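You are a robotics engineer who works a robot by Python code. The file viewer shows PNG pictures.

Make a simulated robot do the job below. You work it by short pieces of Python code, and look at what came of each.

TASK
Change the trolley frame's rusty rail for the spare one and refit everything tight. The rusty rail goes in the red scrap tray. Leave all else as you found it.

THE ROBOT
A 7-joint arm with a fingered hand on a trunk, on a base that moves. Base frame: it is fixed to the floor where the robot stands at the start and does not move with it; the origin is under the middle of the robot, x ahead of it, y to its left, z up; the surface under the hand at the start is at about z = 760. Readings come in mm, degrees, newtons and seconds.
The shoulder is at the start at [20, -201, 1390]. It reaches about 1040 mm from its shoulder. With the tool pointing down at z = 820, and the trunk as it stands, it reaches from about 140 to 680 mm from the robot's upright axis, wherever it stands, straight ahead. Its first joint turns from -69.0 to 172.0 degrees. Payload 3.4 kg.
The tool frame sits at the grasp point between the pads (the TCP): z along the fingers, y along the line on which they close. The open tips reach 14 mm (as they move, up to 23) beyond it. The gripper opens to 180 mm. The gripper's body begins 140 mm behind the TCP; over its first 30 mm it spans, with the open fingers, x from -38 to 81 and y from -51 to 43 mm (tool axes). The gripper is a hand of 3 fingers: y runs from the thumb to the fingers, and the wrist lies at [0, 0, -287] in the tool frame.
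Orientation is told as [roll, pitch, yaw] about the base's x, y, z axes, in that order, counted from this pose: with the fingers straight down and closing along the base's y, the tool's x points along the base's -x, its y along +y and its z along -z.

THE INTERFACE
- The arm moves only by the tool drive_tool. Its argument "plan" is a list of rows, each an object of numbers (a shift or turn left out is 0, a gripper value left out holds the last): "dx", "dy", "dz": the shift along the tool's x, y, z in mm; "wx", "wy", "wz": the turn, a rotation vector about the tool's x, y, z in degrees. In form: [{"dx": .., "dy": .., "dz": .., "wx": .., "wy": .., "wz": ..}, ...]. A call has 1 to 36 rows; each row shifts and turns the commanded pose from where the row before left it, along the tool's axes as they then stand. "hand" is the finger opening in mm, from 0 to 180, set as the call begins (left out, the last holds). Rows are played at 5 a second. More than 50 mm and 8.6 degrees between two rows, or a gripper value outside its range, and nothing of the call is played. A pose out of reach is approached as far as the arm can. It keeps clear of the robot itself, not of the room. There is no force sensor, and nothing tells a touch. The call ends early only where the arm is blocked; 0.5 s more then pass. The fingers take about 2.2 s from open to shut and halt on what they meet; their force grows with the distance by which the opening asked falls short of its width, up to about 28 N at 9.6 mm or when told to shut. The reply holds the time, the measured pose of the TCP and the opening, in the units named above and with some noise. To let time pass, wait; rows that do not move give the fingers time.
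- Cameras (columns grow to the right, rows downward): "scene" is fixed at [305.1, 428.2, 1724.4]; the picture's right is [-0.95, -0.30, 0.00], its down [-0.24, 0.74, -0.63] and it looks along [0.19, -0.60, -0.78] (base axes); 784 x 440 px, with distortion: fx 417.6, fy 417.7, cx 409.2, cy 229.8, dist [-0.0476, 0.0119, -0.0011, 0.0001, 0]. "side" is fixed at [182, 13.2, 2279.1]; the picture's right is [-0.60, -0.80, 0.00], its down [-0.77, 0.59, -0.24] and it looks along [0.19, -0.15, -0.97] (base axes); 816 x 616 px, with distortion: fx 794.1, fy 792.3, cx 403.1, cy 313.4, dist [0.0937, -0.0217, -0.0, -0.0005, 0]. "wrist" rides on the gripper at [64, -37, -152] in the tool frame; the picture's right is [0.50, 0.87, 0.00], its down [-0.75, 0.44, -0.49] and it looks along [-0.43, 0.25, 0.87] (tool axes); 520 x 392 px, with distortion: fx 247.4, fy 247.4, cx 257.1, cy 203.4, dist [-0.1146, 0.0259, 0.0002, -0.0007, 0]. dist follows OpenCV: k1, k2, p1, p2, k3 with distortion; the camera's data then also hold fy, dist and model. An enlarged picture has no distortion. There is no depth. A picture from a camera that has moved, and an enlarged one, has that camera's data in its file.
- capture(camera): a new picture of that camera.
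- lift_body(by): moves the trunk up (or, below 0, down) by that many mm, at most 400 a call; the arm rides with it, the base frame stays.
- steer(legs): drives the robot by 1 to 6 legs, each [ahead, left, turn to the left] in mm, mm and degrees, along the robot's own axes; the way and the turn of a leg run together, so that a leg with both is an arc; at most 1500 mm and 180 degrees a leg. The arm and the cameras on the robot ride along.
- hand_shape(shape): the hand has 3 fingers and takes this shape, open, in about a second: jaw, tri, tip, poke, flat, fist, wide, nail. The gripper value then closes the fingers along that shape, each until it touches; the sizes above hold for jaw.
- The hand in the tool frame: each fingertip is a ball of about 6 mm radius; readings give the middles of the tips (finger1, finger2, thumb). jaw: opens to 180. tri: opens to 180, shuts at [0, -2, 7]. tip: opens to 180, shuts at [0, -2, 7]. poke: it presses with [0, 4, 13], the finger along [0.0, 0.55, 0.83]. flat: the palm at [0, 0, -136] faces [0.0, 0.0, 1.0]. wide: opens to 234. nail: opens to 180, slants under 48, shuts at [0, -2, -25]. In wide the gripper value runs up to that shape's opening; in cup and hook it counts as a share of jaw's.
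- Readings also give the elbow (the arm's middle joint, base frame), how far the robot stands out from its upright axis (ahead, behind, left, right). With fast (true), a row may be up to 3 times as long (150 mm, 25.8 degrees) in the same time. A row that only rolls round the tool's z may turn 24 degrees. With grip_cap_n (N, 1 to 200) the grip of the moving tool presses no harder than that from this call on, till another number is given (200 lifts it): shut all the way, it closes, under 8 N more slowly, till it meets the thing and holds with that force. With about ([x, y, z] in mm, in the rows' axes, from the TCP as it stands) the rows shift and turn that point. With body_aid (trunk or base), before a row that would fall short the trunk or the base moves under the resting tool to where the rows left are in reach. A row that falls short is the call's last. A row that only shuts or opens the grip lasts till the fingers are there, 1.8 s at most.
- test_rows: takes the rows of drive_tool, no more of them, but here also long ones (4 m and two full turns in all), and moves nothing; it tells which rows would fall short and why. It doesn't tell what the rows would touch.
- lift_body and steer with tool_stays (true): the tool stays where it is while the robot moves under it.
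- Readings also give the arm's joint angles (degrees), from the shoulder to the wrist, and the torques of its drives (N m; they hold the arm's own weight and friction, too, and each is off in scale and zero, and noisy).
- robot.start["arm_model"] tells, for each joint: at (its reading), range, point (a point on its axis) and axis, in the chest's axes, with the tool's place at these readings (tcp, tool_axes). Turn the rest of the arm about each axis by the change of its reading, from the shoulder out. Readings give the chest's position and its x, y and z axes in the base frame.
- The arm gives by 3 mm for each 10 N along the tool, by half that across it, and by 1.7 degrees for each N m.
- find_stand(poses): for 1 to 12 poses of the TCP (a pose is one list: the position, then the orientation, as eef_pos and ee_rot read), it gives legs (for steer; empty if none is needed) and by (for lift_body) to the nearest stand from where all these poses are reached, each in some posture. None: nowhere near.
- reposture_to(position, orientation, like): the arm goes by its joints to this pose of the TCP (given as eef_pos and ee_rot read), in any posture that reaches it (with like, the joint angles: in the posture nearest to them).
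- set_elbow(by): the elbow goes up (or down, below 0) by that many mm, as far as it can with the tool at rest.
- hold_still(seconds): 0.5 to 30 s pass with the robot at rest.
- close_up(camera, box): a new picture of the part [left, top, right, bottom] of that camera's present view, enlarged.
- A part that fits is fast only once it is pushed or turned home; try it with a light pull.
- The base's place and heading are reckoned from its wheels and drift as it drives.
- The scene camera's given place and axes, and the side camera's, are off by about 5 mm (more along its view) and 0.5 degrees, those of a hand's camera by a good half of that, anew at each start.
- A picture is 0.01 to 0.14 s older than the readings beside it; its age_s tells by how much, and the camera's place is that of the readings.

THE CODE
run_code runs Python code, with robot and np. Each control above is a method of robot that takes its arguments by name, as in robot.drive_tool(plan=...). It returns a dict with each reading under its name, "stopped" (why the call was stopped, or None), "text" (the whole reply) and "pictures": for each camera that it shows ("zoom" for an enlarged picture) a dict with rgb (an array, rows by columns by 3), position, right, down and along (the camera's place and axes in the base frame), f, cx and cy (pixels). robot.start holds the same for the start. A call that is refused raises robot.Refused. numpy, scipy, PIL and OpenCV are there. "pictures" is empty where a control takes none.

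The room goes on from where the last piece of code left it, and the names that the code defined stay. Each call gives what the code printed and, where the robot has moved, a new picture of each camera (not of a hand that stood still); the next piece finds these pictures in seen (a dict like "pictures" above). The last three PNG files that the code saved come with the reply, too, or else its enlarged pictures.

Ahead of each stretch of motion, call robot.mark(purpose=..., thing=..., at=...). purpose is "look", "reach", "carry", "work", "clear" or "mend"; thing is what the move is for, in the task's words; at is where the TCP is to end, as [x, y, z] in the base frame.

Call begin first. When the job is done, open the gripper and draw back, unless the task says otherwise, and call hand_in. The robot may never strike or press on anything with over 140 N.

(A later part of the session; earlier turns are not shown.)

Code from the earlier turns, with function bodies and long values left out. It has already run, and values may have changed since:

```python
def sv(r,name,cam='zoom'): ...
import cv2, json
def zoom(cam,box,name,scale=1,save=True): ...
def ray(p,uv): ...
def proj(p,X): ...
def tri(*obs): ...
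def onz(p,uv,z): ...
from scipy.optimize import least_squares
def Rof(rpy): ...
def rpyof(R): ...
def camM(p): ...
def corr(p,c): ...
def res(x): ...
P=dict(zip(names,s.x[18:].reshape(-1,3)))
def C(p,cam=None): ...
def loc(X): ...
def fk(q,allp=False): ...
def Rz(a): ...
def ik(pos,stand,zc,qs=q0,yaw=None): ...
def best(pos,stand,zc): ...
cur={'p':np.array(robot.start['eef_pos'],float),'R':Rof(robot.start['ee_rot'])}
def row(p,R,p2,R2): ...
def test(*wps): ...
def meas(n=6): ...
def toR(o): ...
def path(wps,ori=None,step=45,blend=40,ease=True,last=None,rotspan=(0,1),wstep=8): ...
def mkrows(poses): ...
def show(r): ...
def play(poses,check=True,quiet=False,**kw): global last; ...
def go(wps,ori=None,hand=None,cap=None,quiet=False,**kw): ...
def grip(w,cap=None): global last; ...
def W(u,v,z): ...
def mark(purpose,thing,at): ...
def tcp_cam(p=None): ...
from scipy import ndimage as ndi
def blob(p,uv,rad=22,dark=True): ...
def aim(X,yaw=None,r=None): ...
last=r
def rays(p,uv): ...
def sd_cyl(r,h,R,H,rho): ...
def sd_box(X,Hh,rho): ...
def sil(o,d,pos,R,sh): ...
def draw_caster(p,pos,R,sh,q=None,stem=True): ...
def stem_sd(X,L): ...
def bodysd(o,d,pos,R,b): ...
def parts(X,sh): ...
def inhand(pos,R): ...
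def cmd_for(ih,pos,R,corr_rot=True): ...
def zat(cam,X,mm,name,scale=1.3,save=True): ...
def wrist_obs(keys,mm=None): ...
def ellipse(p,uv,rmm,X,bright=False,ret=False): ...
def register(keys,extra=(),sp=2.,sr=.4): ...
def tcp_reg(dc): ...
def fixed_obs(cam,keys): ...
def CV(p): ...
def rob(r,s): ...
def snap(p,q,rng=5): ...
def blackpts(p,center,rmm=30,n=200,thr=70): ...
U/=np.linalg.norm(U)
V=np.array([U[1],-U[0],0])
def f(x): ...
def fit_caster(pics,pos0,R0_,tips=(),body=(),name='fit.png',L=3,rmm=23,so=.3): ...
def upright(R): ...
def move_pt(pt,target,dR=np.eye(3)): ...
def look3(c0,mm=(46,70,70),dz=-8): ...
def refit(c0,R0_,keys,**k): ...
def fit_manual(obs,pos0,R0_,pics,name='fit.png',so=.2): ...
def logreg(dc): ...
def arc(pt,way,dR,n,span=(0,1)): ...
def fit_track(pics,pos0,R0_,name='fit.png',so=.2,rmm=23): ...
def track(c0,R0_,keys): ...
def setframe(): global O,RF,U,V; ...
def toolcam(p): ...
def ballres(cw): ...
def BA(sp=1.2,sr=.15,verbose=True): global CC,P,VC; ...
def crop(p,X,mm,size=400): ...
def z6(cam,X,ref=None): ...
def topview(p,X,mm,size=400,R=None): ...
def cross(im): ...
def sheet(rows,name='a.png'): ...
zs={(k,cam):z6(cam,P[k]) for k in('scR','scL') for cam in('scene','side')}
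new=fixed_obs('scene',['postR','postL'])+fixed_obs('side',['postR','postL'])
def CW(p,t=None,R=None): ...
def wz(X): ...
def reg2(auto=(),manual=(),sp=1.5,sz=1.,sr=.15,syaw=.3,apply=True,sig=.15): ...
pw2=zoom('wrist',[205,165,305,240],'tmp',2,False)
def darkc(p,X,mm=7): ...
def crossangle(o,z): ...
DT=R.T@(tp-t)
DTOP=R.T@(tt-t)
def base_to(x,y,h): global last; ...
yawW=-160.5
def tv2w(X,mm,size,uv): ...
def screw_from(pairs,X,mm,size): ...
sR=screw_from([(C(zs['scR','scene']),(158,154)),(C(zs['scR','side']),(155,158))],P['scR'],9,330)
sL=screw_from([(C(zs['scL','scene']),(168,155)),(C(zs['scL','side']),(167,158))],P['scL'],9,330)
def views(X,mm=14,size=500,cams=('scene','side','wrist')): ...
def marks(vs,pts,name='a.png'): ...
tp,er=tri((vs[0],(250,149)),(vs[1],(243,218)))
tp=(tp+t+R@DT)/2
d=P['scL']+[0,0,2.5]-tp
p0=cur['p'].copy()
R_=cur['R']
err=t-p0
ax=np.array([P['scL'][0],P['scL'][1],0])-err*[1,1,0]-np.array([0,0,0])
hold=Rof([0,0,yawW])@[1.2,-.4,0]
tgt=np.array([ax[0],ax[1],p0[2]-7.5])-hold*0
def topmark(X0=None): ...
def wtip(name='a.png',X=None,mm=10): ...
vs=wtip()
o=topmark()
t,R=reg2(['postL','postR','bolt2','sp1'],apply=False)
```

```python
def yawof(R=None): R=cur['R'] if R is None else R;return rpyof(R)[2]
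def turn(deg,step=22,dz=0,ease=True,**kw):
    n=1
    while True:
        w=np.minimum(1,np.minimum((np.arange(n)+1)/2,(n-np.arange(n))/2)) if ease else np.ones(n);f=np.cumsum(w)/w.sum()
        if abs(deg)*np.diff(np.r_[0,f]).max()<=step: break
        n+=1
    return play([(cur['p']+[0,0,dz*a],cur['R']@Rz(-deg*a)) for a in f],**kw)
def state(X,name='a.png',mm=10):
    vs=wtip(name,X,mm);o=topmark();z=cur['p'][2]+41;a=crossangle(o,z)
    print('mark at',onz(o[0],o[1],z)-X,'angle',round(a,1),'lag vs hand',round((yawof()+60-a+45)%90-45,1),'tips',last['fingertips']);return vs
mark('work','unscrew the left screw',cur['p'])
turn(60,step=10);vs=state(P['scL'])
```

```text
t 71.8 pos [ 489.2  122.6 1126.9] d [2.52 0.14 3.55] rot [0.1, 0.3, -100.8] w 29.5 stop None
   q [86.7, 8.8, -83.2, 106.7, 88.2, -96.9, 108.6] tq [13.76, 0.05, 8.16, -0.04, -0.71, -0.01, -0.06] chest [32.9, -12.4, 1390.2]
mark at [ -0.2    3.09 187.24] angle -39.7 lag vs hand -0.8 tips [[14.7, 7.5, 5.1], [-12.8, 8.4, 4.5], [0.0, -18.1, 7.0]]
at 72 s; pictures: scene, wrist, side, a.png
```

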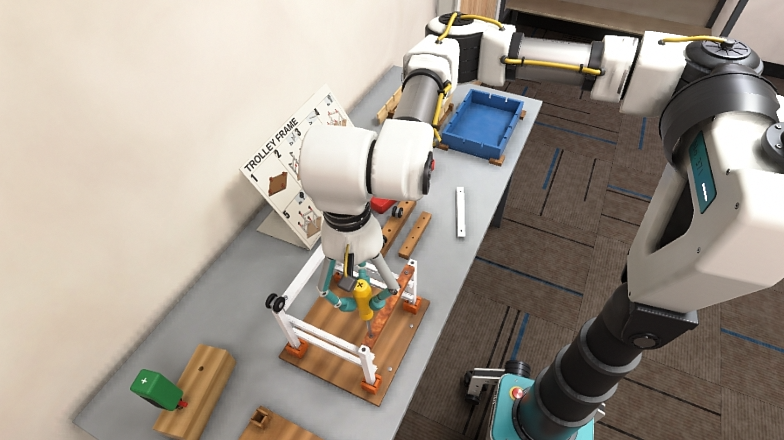

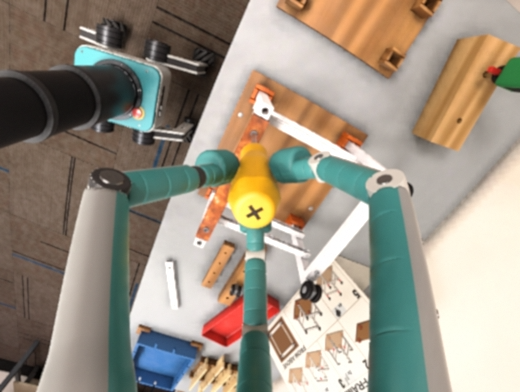

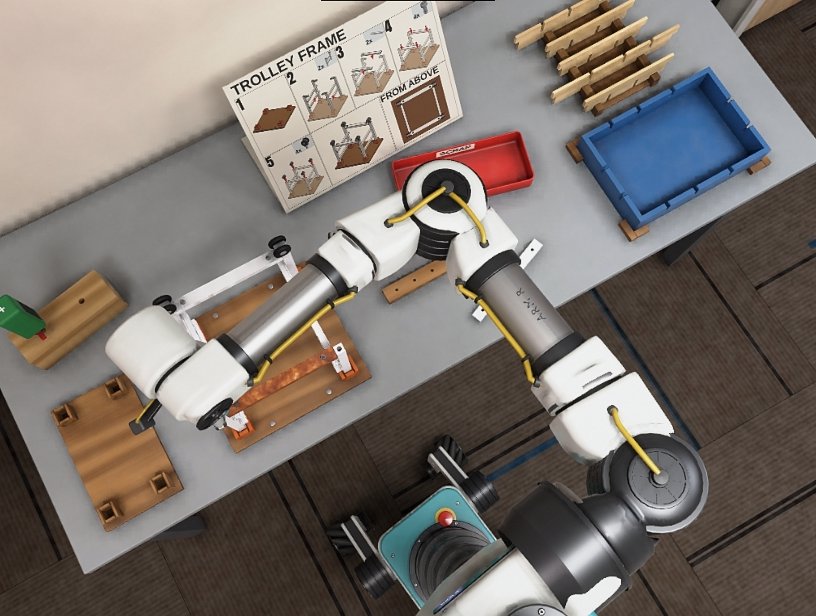

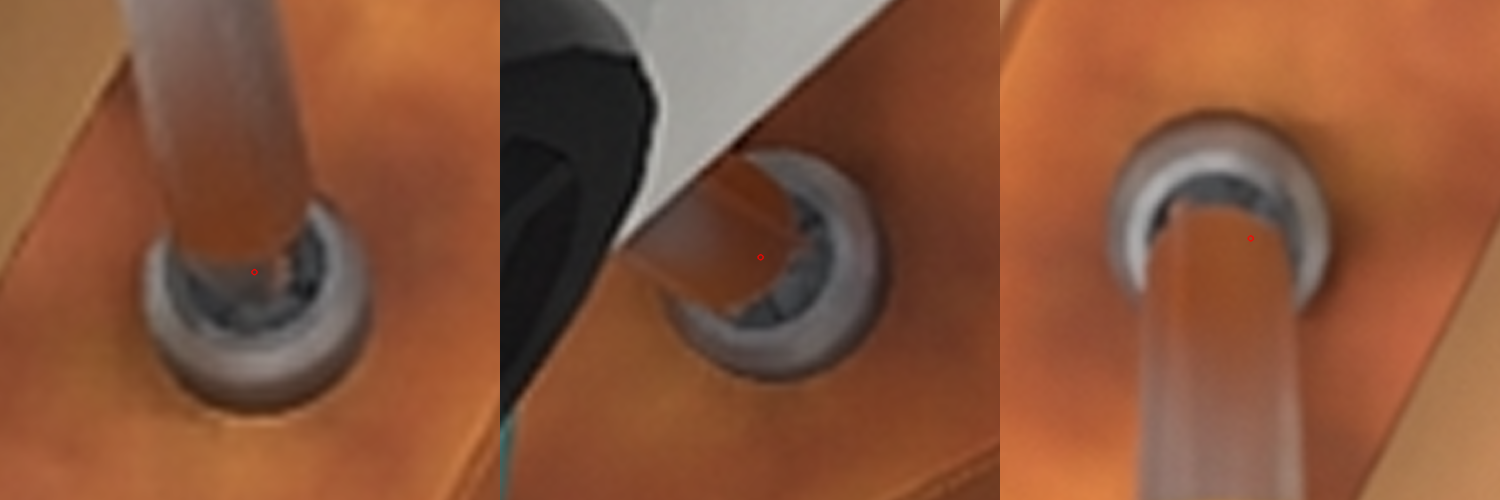

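```python
t,R=reg2(['postL','postR','sb1','sp1'],apply=False)
X0=t+R@DTOP;o1=darkc(C(z6('scene',X0)),X0,9);o3=darkc(CW(wz(X0),t,R),X0,9);tt,er=tri(o1[:2],o3[:2]);print('top',tt-P['scL'],er,'tip z',tt[2]-190.27-P['scL'][2])
print('along scene ray, over the hand axis',[onz(o1[0],o1[1],z)-P['scL'] for z in(1164,1166,1168)])
sheet([[o1[0]['rgb'],o3[0]['rgb']]],'b.png')
now=z6('scene',P['scL']);now2=z6('side',P['scL'])
sheet([[crop(C(p),P['scL'],7,420)['rgb'] for p in(zs['scL','scene'],now,zs['scL','side'],now2)]])
```

```text
reg [ 0.57  0.82  2.25  0.13 -0.22 -0.28] res [ 0.02 -0.09 -0.03  0.14  0.01  0.11  0.01 -0.12] -> [ 487.25  123.28 1125.59] [   0.19    0.16 -100.84]
top [ -9.89  33.14 243.68] [1.63, 1.63] tip z 53.41120945228283
along scene ray, over the hand axis [array([  9.82,   0.14, 186.9 ]), array([  9.14,   1.24, 188.9 ]), array([  8.46,   2.33, 190.9 ])]
at 72 s; pictures: b.png, a.png
```

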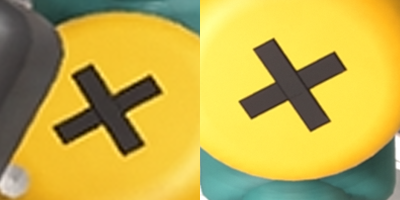

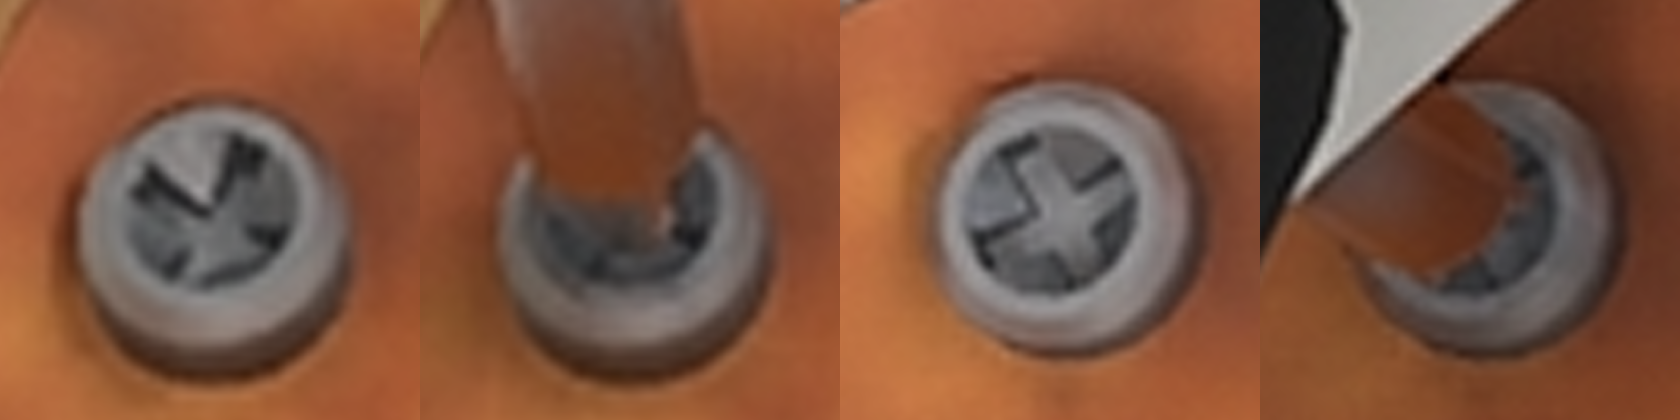

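```python
print([(onz(o1[0],(106.7,109.7),z)-P['scL'],onz(o3[0],o3[1],z)-P['scL']) for z in(1164,1165,1166,1167,1168)])
def marksize(o,z):
    Q=np.array([onz(o[0],u,z) for u in o[2]]);Q-=Q.mean(0);return np.sqrt((Q**2).sum(1).mean())
# the wrist view of the mark in free air, for comparison
tf=dict(pw2);of=darkc(toolcam(pw2),DTOP,11);print('free',ray(of[0],of[1]),DTOP)
on=darkc(toolcam(wz(X0)),DTOP,11)
def ontool(o,z): return onz(o[0],o[1],z)
print(ontool(of,-39.1),ontool(on,-39.1),marksize(of,-39.1),marksize(on,-39.1))
```

```text
[(array([  1.06,   1.9 , 186.9 ]), array([  0.71,   2.34, 186.9 ])), (array([  0.74,   2.45, 187.9 ]), array([  0.52,   2.92, 187.9 ])), (array([  0.42,   3.  , 188.9 ]), array([  0.32,   3.49, 188.9 ])), (array([  0.1 ,   3.54, 189.9 ]), array([  0.13,   4.07, 189.9 ])), (array([ -0.22,   4.09, 190.9 ]), array([ -0.06,   4.64, 190.9 ]))]
free (array([  63.05,  -34.93, -153.63]), array([-0.46,  0.26,  0.85])) [  1.16   0.34 -39.12]
[  1.16   0.34 -39.1 ] [  2.19  -1.09 -39.1 ] 2.9839259917194947 3.051268033626767
at 72 s; pictures: 450_zoom.png
```

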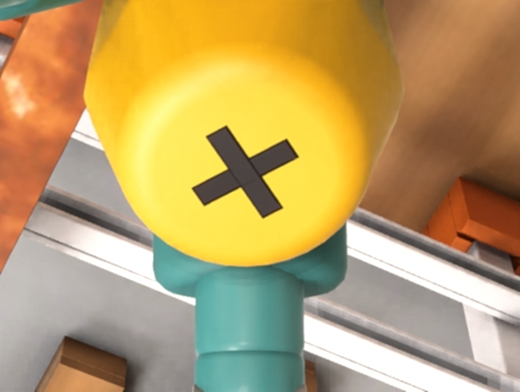

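```python
go([cur['p']+[-.7,-.7,-2]],step=1.2,quiet=True)
turn(60,step=8)
def state(X,name='a.png',mm=7):
    o=darkc(toolcam(wz(cur['p']+cur['R']@DTOP)),DTOP,11);sz=marksize(o,-39.1);zt=-153.63+114.53*2.984/sz
    Q=np.array([onz(o[0],u,zt) for u in o[2]]);c=Q.mean(0);Q-=c;a=np.degrees(np.angle(((Q[:,0]+1j*Q[:,1])**4).sum()))/4
    print('mark in tool',c,'angle in tool',round(a,1),'tips',last['fingertips'])
    vs=views(X+[0,0,1],mm,420);marks(vs,[X],name);return vs
vs=state(P['scL'])
```

```text
t 74.8 pos [ 488.5  123.  1125.9] d [2.52 1.24 4.55] rot [0.1, 0.0, -41.1] w 30.0 stop None
   q [86.5, 8.8, -83.2, 106.7, 88.3, -97.1, 48.7] tq [12.59, -0.71, 6.67, -0.6, -0.05, -0.07, -0.02] chest [32.4, -12.5, 1390.3]
mark in tool [  2.69  -2.11 -41.8 ] angle in tool 29.3 tips [[14.7, 7.5, 5.1], [-12.8, 8.4, 4.5], [0.0, -18.1, 7.0]]
at 75 s; pictures: scene, wrist, side, a.png
```

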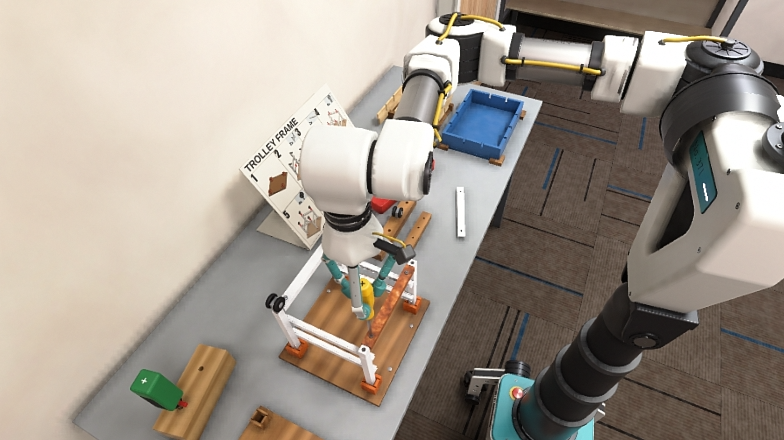

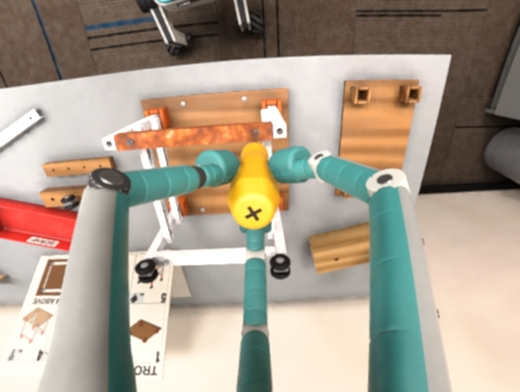

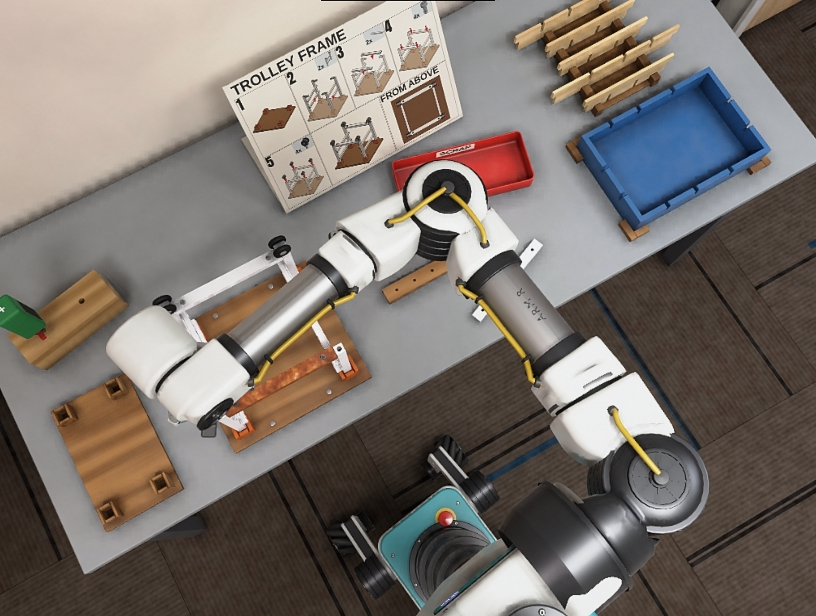

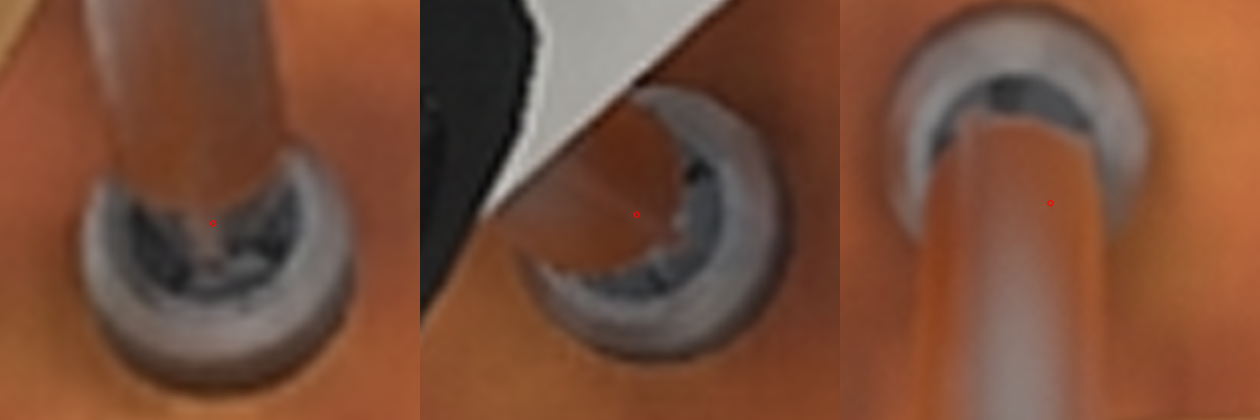

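```python
v120=vs
turn(60,step=10);v180=state(P['scL'])
turn(9,step=4);v189=state(P['scL'])
sheet([[q['rgb'] for q in v] for v in(v120,v180,v189)])
```

```text
t 77.1 pos [ 488.6  123.1 1125.8] d [2.62 1.34 4.45] rot [0.2, -0.2, 19.3] w 30.6 stop None
   q [87.6, 9.0, -83.5, 106.9, 89.1, -96.5, -11.4] tq [12.65, -0.95, 7.04, -0.74, -0.22, -0.06, -0.03] chest [31.6, -13.8, 1384.9]
mark in tool [  2.5   -2.19 -42.28] angle in tool 29.7 tips [[14.7, 7.5, 5.1], [-12.8, 8.4, 4.5], [0.3, -17.7, 4.7]]
t 78.5 pos [ 488.5  123.2 1125.8] d [2.52 1.44 4.45] rot [0.1, -0.1, 28.3] w 30.6 stop None
   q [87.9, 8.9, -83.8, 106.8, 89.4, -96.3, -20.5] tq [12.53, 0.34, 7.3, -0.18, -0.33, 0.02, -0.07] chest [31.6, -13.7, 1384.9]
mark in tool [  2.41  -2.17 -42.02] angle in tool 29.9 tips [[14.7, 7.5, 5.1], [-12.8, 8.4, 4.5], [0.3, -17.7, 4.7]]
at 78 s; pictures: scene, wrist, side, a.png
```

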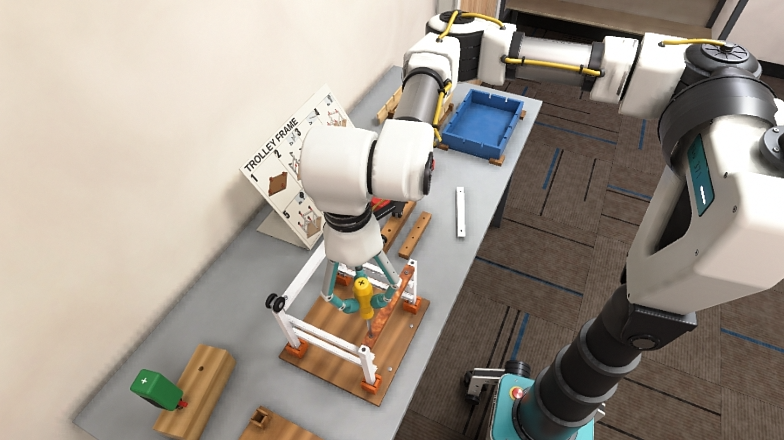

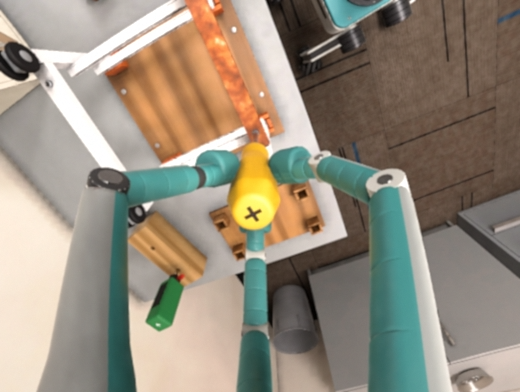

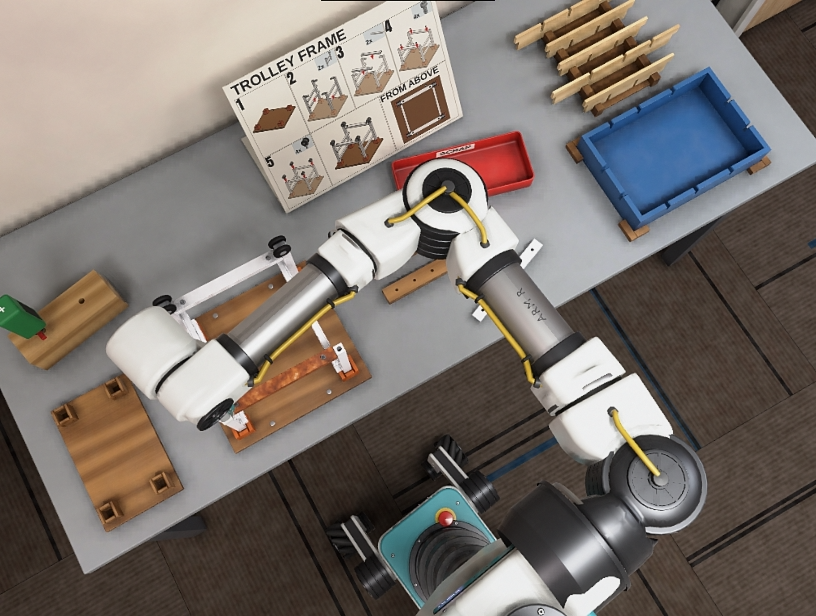

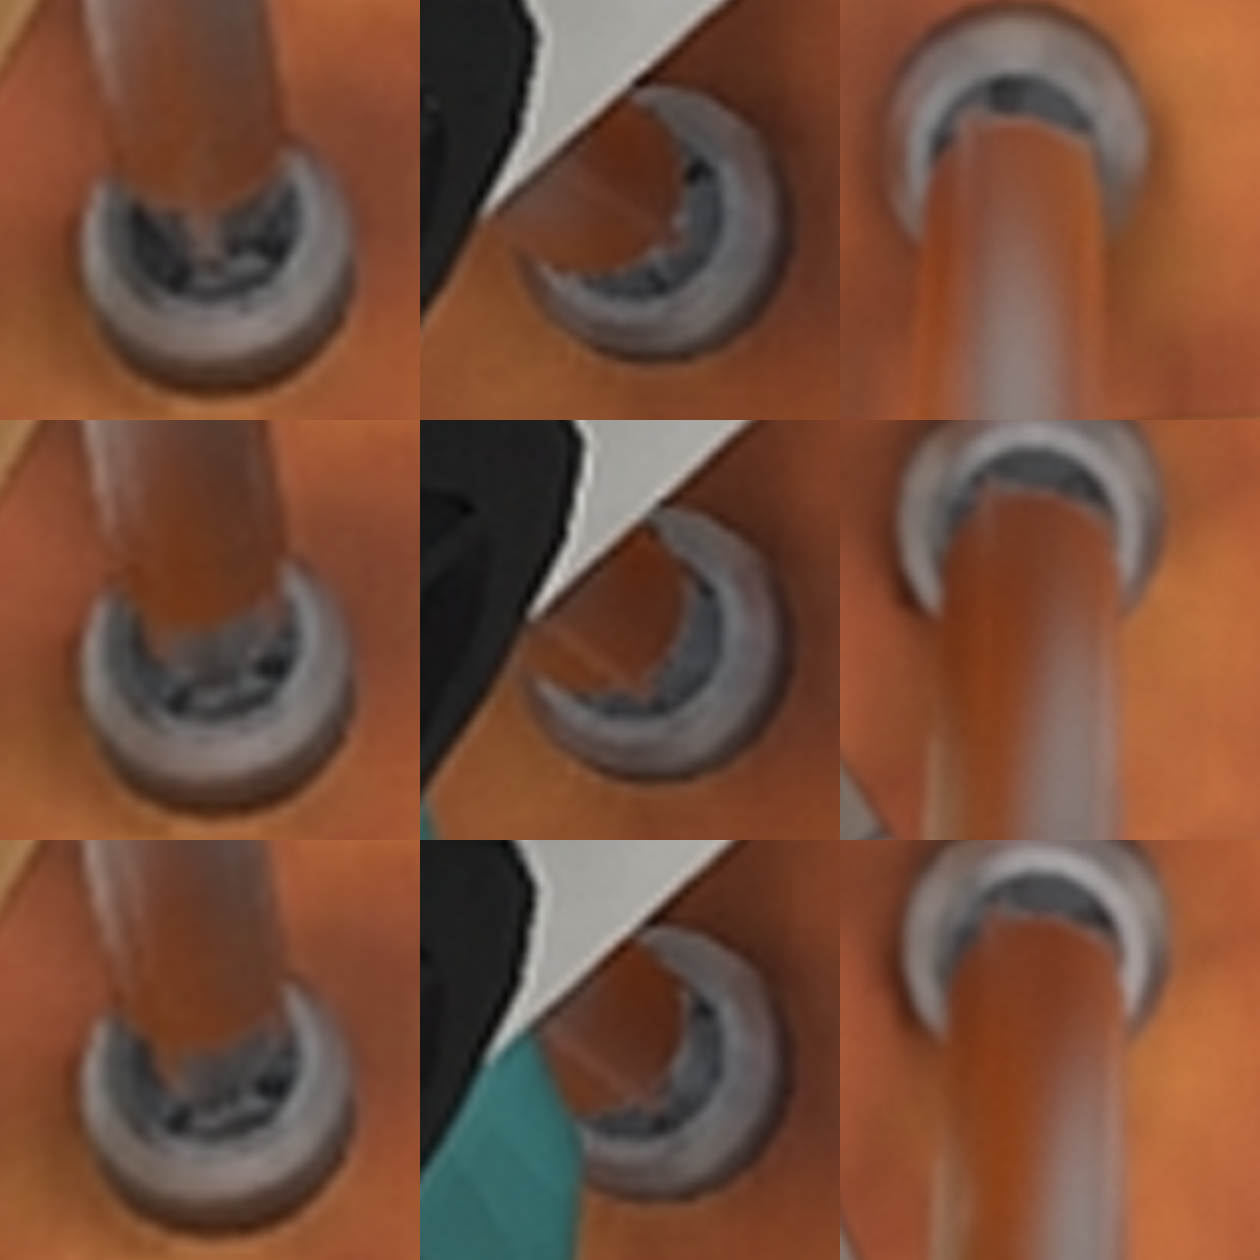

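```python
go([cur['p']+[-1,-.5,-5]],step=1.6,hand=19.8)
turn(45,step=8);v2=state(P['scL'])
```

```text
t 79.9 pos [ 487.   122.1 1124.7] d [2.02 0.84 8.35] rot [0.1, -0.4, 28.3] w 30.9 stop None
   q [87.7, 9.1, -83.9, 107.0, 89.1, -96.1, -20.5] tq [9.09, 0.78, 2.76, -0.29, 0.55, -0.01, 0.02] chest [30.4, -12.8, 1387.5]
t 81.8 pos [ 486.9  122.1 1124.7] d [1.92 0.84 8.35] rot [-0.2, -0.4, 73.1] w 31.5 stop None
   q [88.0, 9.0, -84.2, 107.0, 89.3, -95.8, -65.4] tq [10.66, -0.14, 3.31, -0.47, 0.18, -0.3, -0.06] chest [30.4, -12.7, 1387.9]
mark in tool [  2.84  -1.23 -43.44] angle in tool 30.1 tips [[13.6, 8.9, 4.4], [-12.8, 8.4, 4.5], [0.0, -17.1, 3.5]]
at 82 s; pictures: scene, wrist, side, a.png
```

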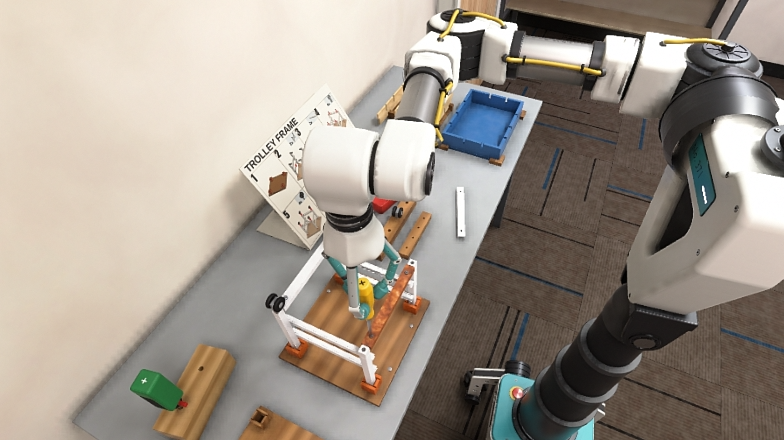

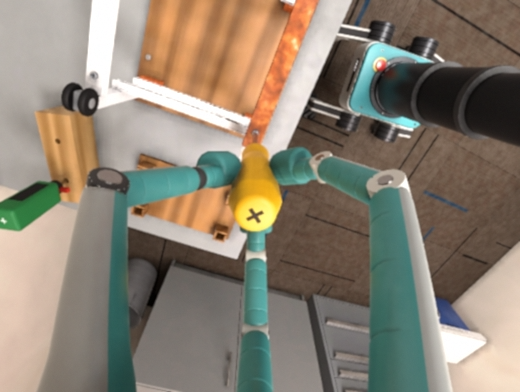

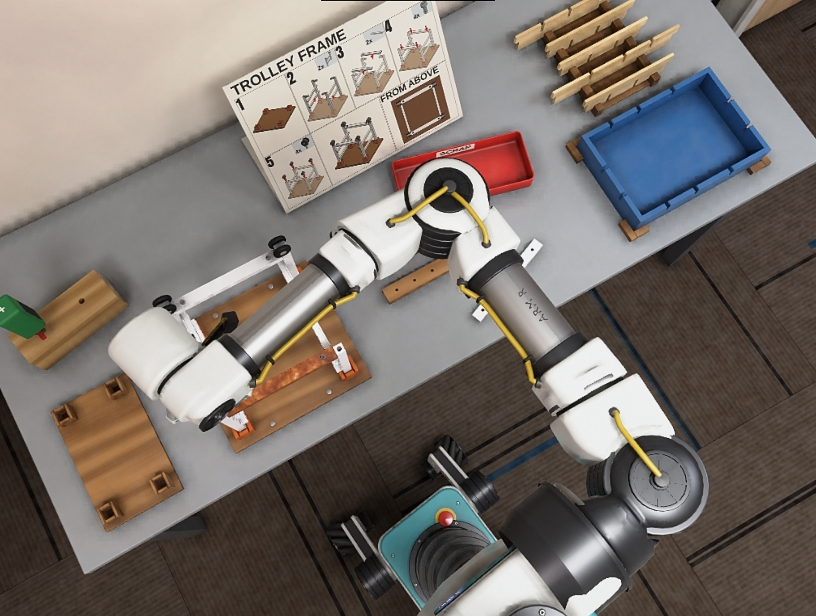

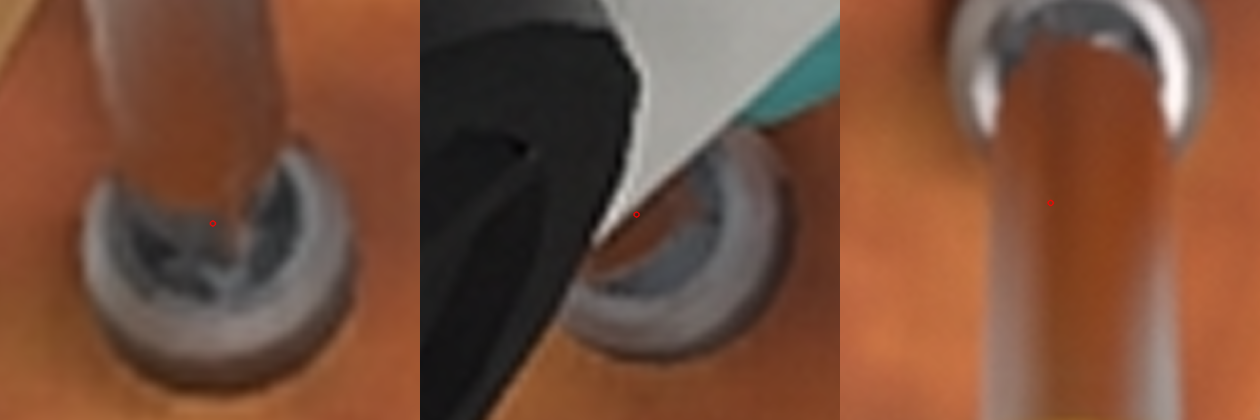

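```python
turn(96,step=20);v3=state(P['scL'],mm=7)
sheet([[q['rgb'] for q in v] for v in(v2,v3)])
```

```text
t 83.7 pos [ 486.9  121.7 1124.6] d [1.92 0.44 8.25] rot [-0.4, 0.4, 169.1] w 31.8 stop None
   q [87.8, 9.2, -84.5, 107.2, 88.8, -95.5, -161.2] tq [9.42, 0.59, 3.06, -0.42, 0.45, 0.19, -0.06] chest [30.0, -12.6, 1391.9]
mark in tool [  3.21  -1.57 -43.98] angle in tool 30.3 tips [[13.6, 8.9, 4.4], [-12.8, 8.4, 4.5], [0.0, -17.1, 3.5]]
at 84 s; pictures: scene, wrist, side, a.png
```

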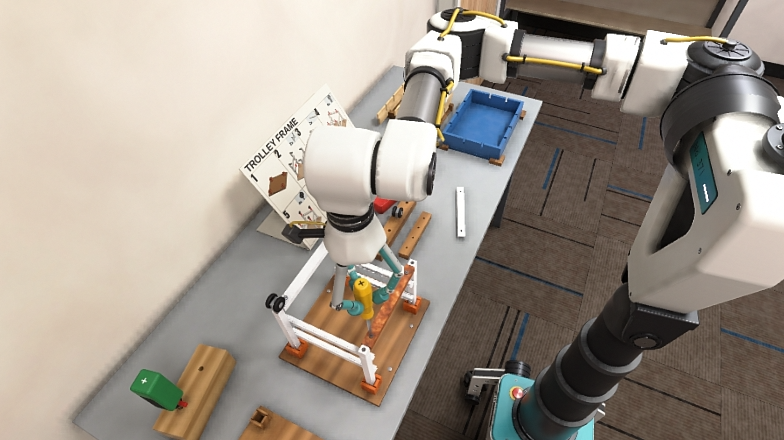

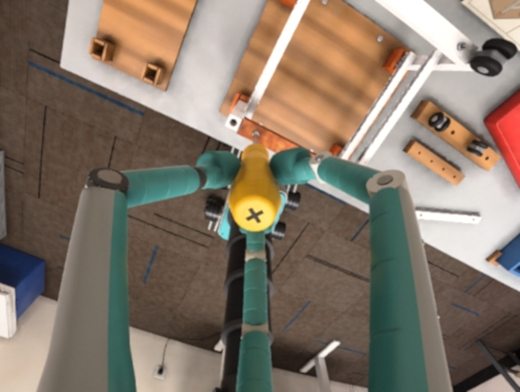

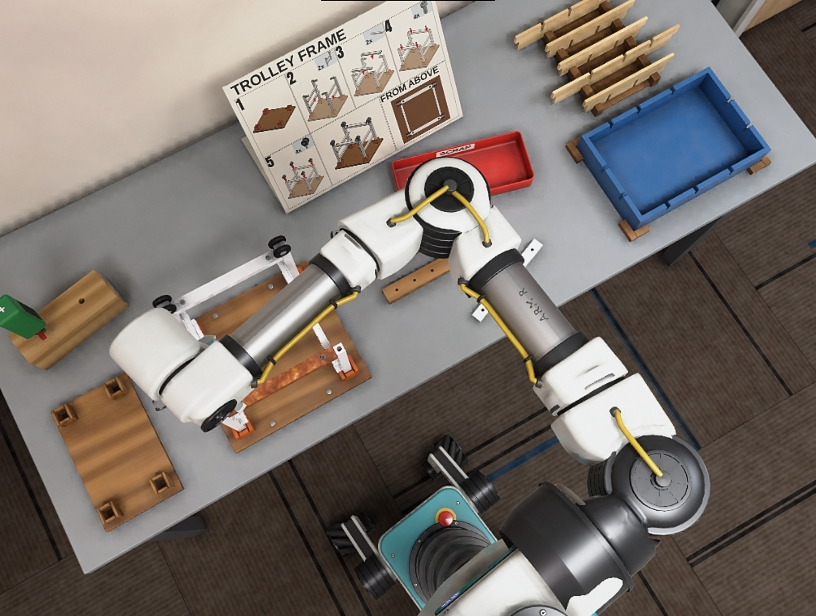

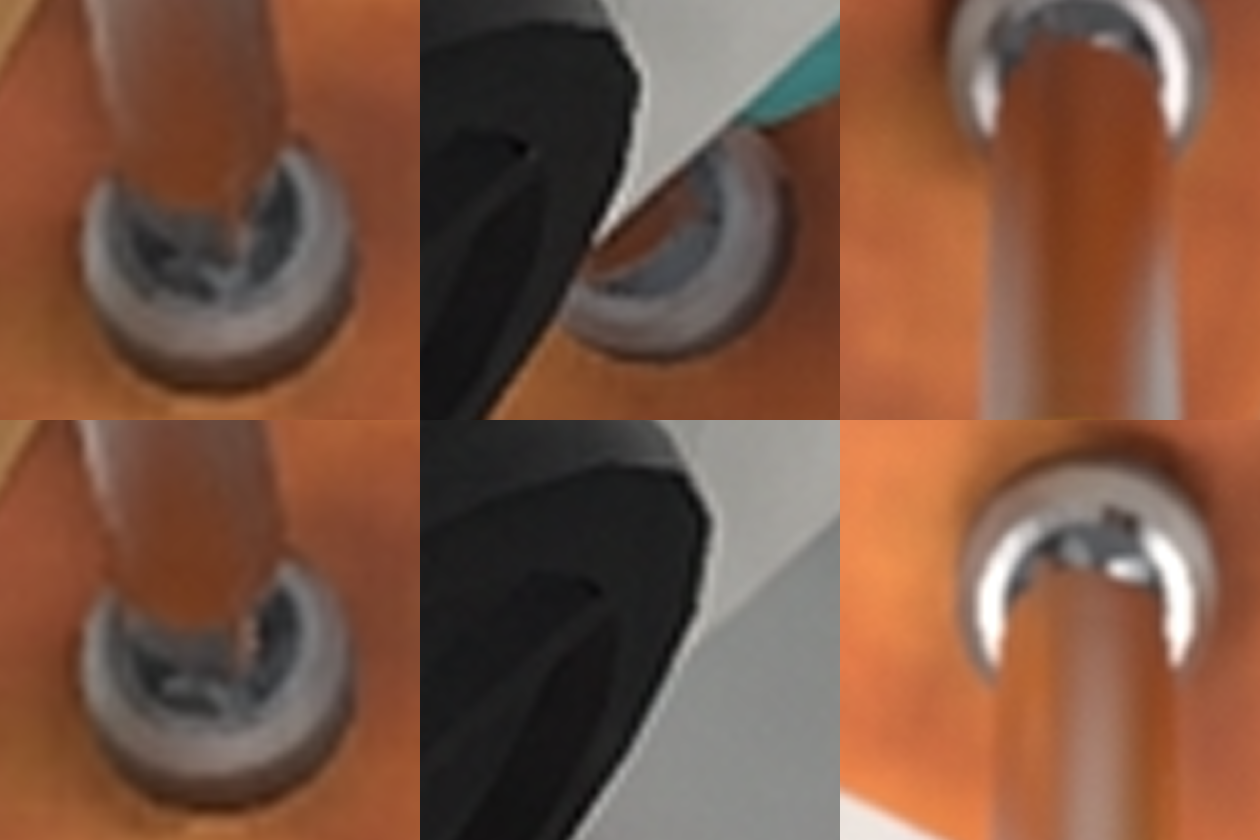

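```python
def headfit(p,X,show=None):
    """centre of the grey head's outline (left, right and lower edge) in a 30 px/mm crop"""
    q=crop(p,X,8,480);im=cv2.GaussianBlur(q['rgb'].astype(np.float32),(0,0),4);s=(im[...,0]-im[...,2])/(im.sum(2)+30)
    return q,s
ref=C(zs['scL','scene'])
def headshift(qa,qb):
    """shift (mm, right and down) of the lower part of the head from crop qa to crop qb, and of the rail around it"""
    out=[]
    for box in((95,245,390,400),None):
        A=qa['rgb'].astype(np.float32);B=qb['rgb'].astype(np.float32);yy,xx=np.indices(A.shape[:2]);r=np.hypot(xx-A.shape[1]/2-4,yy-A.shape[0]/2-22)
        m=((r>105)&(r<150)&(yy>A.shape[0]/2-10)) if box else ((r>185)&(yy>A.shape[0]/2-60)&(xx>15)&(xx<A.shape[1]-15)&(yy<A.shape[0]-15))
        def f(x):
            Bs=np.stack([ndi.map_coordinates(B[...,k],[yy[m][::7]+x[1],xx[m][::7]+x[0]],order=1) for k in range(3)],1);a=A[m][::7]
            return ((Bs-Bs.mean(0))/Bs.std(0)-(a-a.mean(0))/a.std(0)).ravel()
        out.append(least_squares(f,[0.,0.],diff_step=None,x_scale=5,jac='3-point').x/30)
    return out
for nm,v in (('120',v120),('180',v180),('189',v189),('234',v2),('330',v3)): print(nm,headshift(v120[0],v[0]))
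```

```text
120 [array([0., 0.]), array([0., 0.])]
180 [array([-0.01,  0.01]), array([ 0.02, -0.06])]
189 [array([-0.01,  0.01]), array([ 0.01, -0.02])]
234 [array([ 0.01, -0.05]), array([-0.02, -0.02])]
330 [array([-0.01, -0.1 ]), array([ 0.02, -0.03])]
at 84 s; pictures: none, as the robot has not moved
```

```python
zp=cur['p'][2];print('pressed z',zp)
def zrows(dzs,dxy=(0,0),p0=None,R=None):
    p0=cur['p'] if p0 is None else p0;R=cur['R'] if R is None else R;return [(p0+[dxy[0]*z/dzs[-1],dxy[1]*z/dzs[-1],z],R) for z in dzs]
def rollrows(deg,p,R,step=23.5):
    n=1
    while True:
        w=np.minimum(1,np.minimum((np.arange(n)+1)/2,(n-np.arange(n))/2));f=np.cumsum(w)/w.sum()
        if abs(deg)*np.diff(np.r_[0,f]).max()<=step: break
        n+=1
    return [(p,R@Rz(-deg*a)) for a in f]
up=zrows([5,11,15]);play(up+rollrows(-330,*up[-1]))
t,R=reg2(['postL','postR','bolt2','sp1'],apply=False)
v4=state(P['scL']+[0,0,1],mm=8)
```

```text
pressed z 1116.345449839294
t 88.1 pos [ 486.   121.7 1131.8] d [1.02 0.44 0.45] rot [0.1, 0.1, -160.6] w 30.9 stop None
   q [90.5, 9.4, -86.1, 107.3, 91.4, -93.8, 168.7] tq [16.49, 0.79, 10.71, -0.51, -1.16, 0.03, 0.01] chest [33.7, -12.7, 1391.1]
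reg [ 0.18 -0.3  -0.11 -0.01 -0.07  0.01] res [ 0.08  0.13 -0.07 -0.09  0.02 -0.12 -0.04  0.1 ] -> [ 485.17  120.96 1131.24] [   0.03    0.06 -160.55]
mark in tool [  2.89  -0.19 -42.43] angle in tool 29.4 tips [[13.6, 8.9, 4.4], [-12.8, 8.4, 4.5], [0.0, -17.1, 3.5]]
at 88 s; pictures: scene, wrist, side, a.png
```

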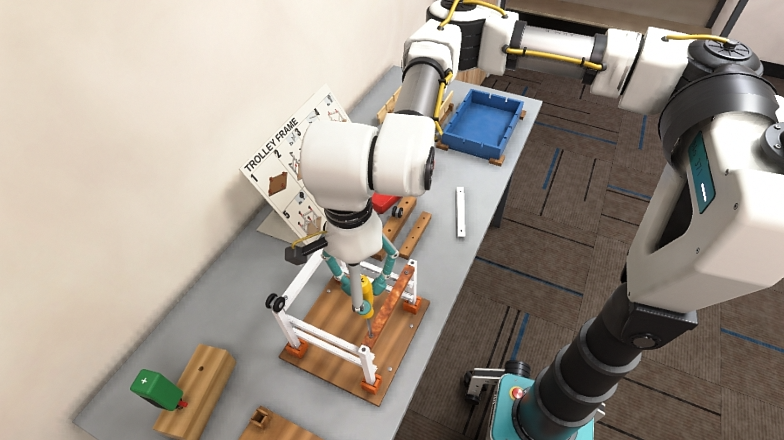

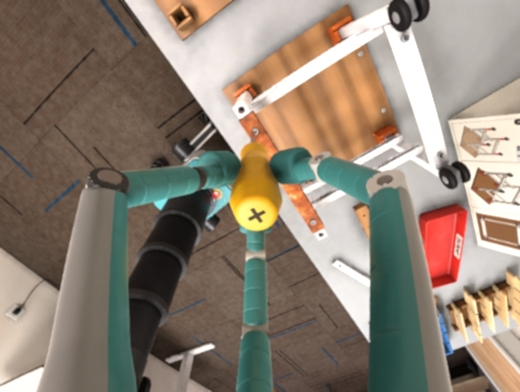

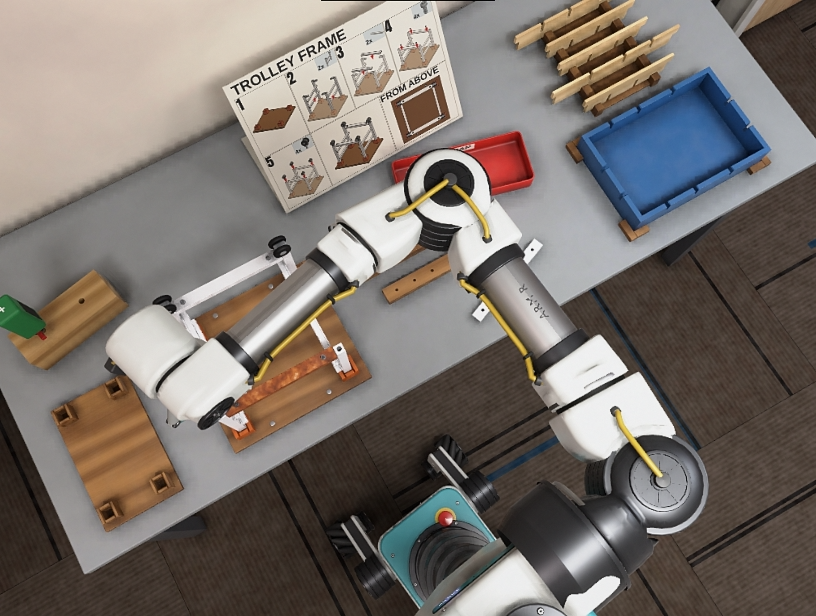

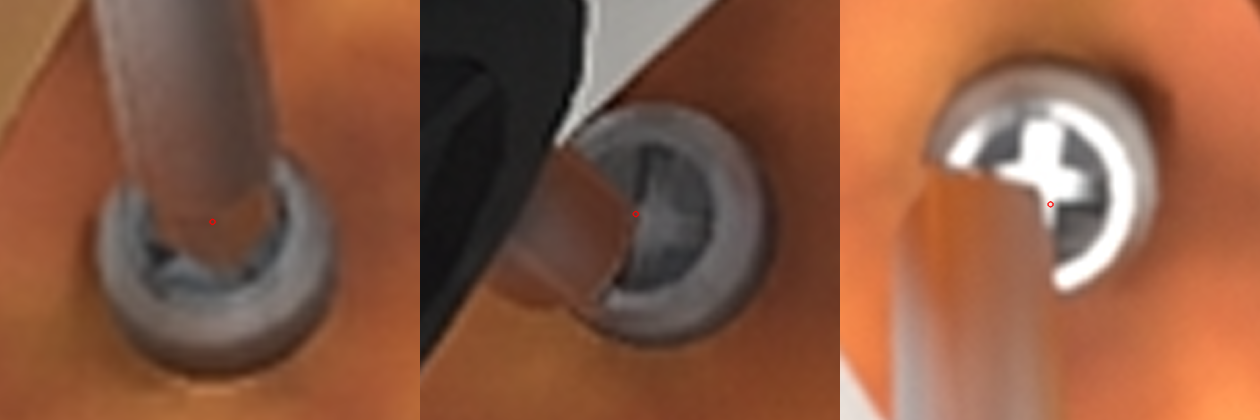

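```python
w4_=crop(CW(wz(P['scL']+[0,0,2]),t,R),P['scL']+[0,0,2],8,420)
q=v4[2];o,d=ray(q,(134,206));o=t+R@(cur['R'].T@(o-cur['p']));d=R@cur['R'].T@d
ztip=t[2]+42.4-190.27;a=o+d*(ztip-o[2])/d[2];b=onz(v4[0],(220,262),ztip);print(a-P['scL'],b-P['scL'],onz(v4[1],(160,235),ztip)-P['scL'])
print('screw by wrist',(lambda od:(t+R@(cur['R'].T@(od[0]-cur['p']))+(R@cur['R'].T@od[1])*(977.4-(t+R@(cur['R'].T@(od[0]-cur['p'])))[2])/(R@cur['R'].T@od[1])[2]))(ray(q,(200,190)))-P['scL'])
print('tip in tool',R.T@(a-t),R.T@(b-t),'hand',t-P['scL'])
```

```text
[-1.09  2.39  6.27] [-2.14  3.69  6.27] [-0.6   1.72  6.27]
screw by wrist [0.28 0.22 0.3 ]
tip in tool [  0.9   -4.19 147.87] [  0.33  -5.77 147.87] hand [ -0.7   -1.84 154.14]
at 88 s; pictures: 500_zoom.png
```

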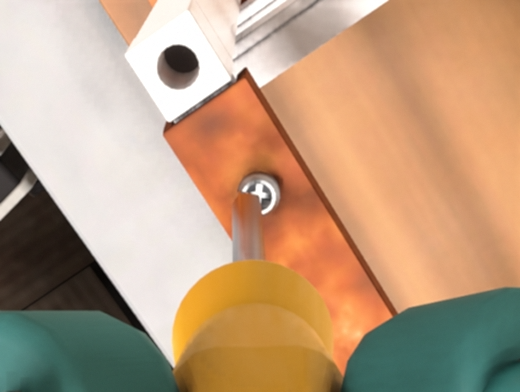

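```python
cur['p']=t.copy();p0=cur['p'].copy();R_=cur['R'];AXL=P['scL']+[.15,.1,0]
seat=p0+[1.3,-2.2,0];zs_=1124.0
mark('work','seat the screwdriver in the left screw and centre the grip',[AXL[0],AXL[1],zs_])
play([(p0+[.9,-1.5,-.7],R_),(seat+[0,0,-2],R_),(seat+[0,0,-4.5],R_),(np.r_[seat[:2],zs_-.5],R_),(np.r_[(seat[:2]+AXL[:2])/2,zs_-.7],R_),(np.r_[AXL[:2],zs_],R_)])
v=state(P['scL']+[0,0,0],mm=8)
```

```text
t 89.7 pos [ 488.8  123.2 1126. ] d [2.78 0.3  2.  ] rot [0.2, 0.1, -160.7] w 31.0 stop None
   q [90.1, 9.0, -86.5, 106.7, 90.7, -93.5, 168.4] tq [14.81, -0.65, 9.04, -1.0, -0.65, 0.16, -0.05] chest [33.8, -11.9, 1391.8]
mark in tool [  3.65  -1.35 -43.15] angle in tool 29.7 tips [[13.6, 8.9, 4.4], [-12.8, 8.4, 4.5], [0.0, -17.1, 3.5]]
at 90 s; pictures: scene, wrist, side, a.png
```

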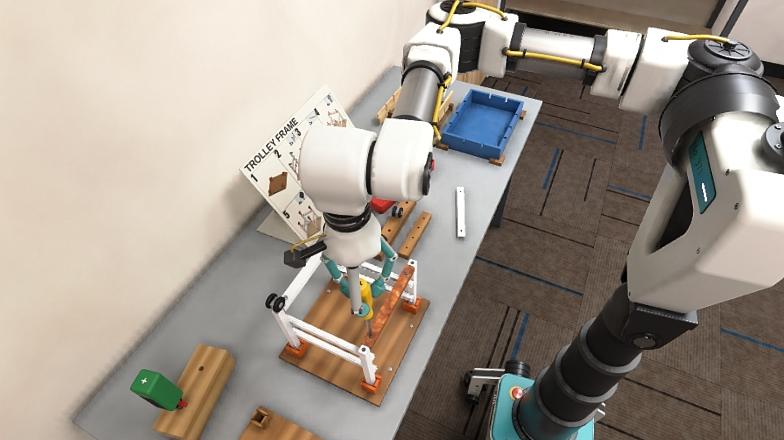

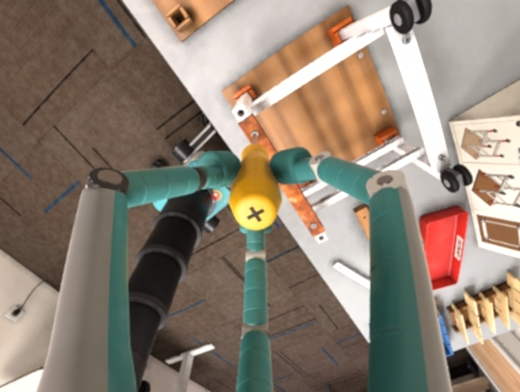

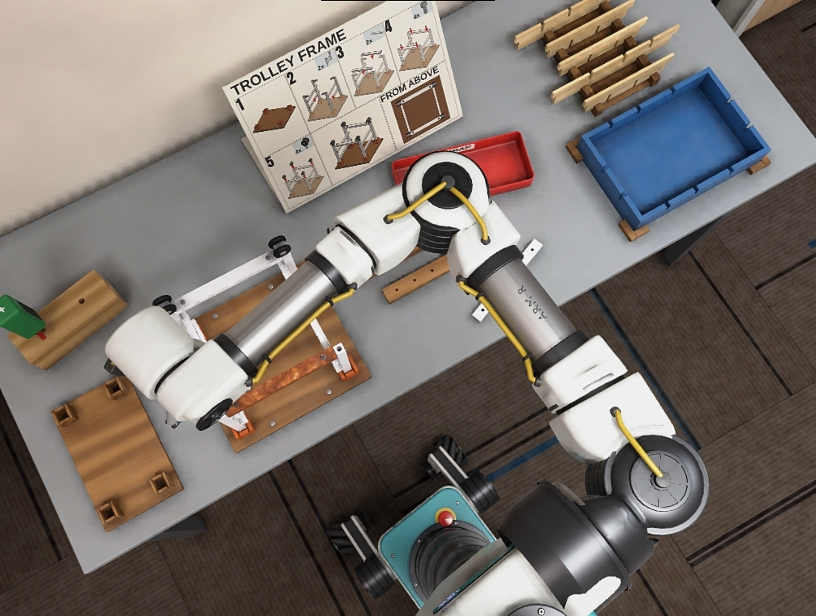

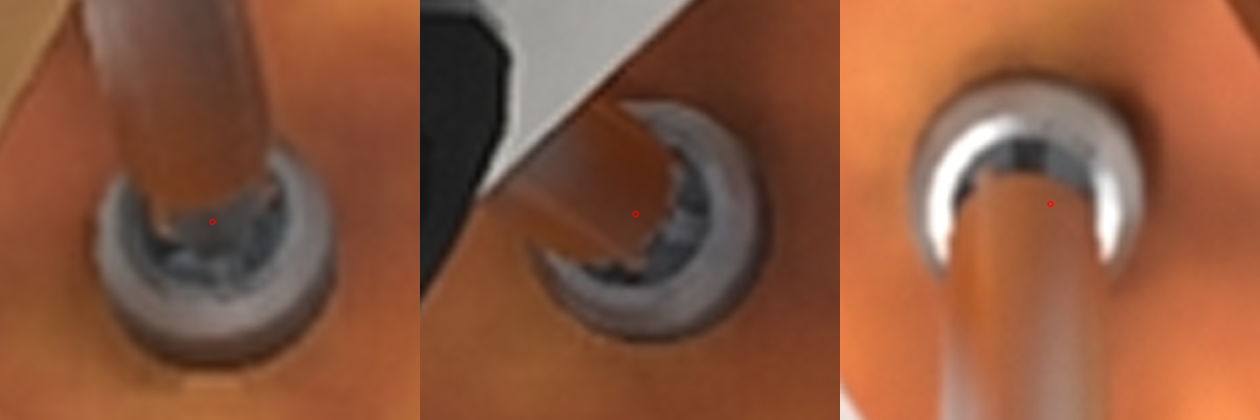

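```python
grip(33);grip(20)
v0=state(P['scL'],mm=7)
mark('work','unscrew the left screw',cur['p'])
zc=cur['p'][2]  # height of first touch
dn=zrows([-3,-6,-7.5]);play(dn+rollrows(330,*dn[-1]))
v1=state(P['scL'],mm=7);print(headshift(v120[0],v0[0]),headshift(v120[0],v1[0]))
sheet([[q['rgb'] for q in v] for v in(v0,v1)])
```

```text
t 90.6 pos [ 488.1  123.5 1125.1] d [2.08 0.6  1.1 ] rot [0.1, 0.1, -160.6] w 34.1 stop None
   q [90.0, 9.0, -86.6, 106.8, 90.6, -93.4, 168.4] tq [14.95, 0.75, 9.74, -0.39, -0.92, 0.02, 0.03] chest [33.9, -11.9, 1391.8]
   tips [[16.6, 9.6, 5.6], [-14.7, 10.4, 5.9], [0.7, -18.4, 4.5]]
t 91.3 pos [ 489.   121.7 1123.9] d [ 2.98 -1.2  -0.1 ] rot [0.2, 0.1, -160.6] w 31.3 stop None
   q [89.9, 9.1, -86.7, 106.9, 90.6, -93.4, 168.5] tq [15.62, 0.39, 10.19, -0.08, -0.97, 0.07, 0.03] chest [34.2, -11.8, 1391.8]
   tips [[15.3, 9.0, 4.3], [-12.9, 7.9, 4.7], [-0.3, -17.2, 3.6]]
mark in tool [  3.56  -1.48 -45.  ] angle in tool 30.2 tips [[15.3, 9.0, 4.3], [-12.9, 7.9, 4.7], [-0.3, -17.2, 3.6]]
t 95.8 pos [ 487.4  122.2 1123.7] d [ 1.38 -0.7   7.2 ] rot [-0.2, 0.2, 169.1] w 31.5 stop None
   q [88.5, 9.0, -85.9, 106.8, 89.3, -94.1, -161.4] tq [10.44, 0.59, 4.62, -0.25, 0.14, 0.21, -0.05] chest [31.3, -13.9, 1392.7]
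mark in tool [  3.9   -2.25 -46.9 ] angle in tool 30.3 tips [[15.3, 9.0, 4.3], [-12.9, 7.9, 4.7], [-0.3, -17.2, 3.6]]
[array([-0.03, -0.09]), array([-0.02, -0.02])] [array([-0.07, -0.34]), array([-0.03,  0.03])]
at 96 s; pictures: scene, wrist, side, a.png
```

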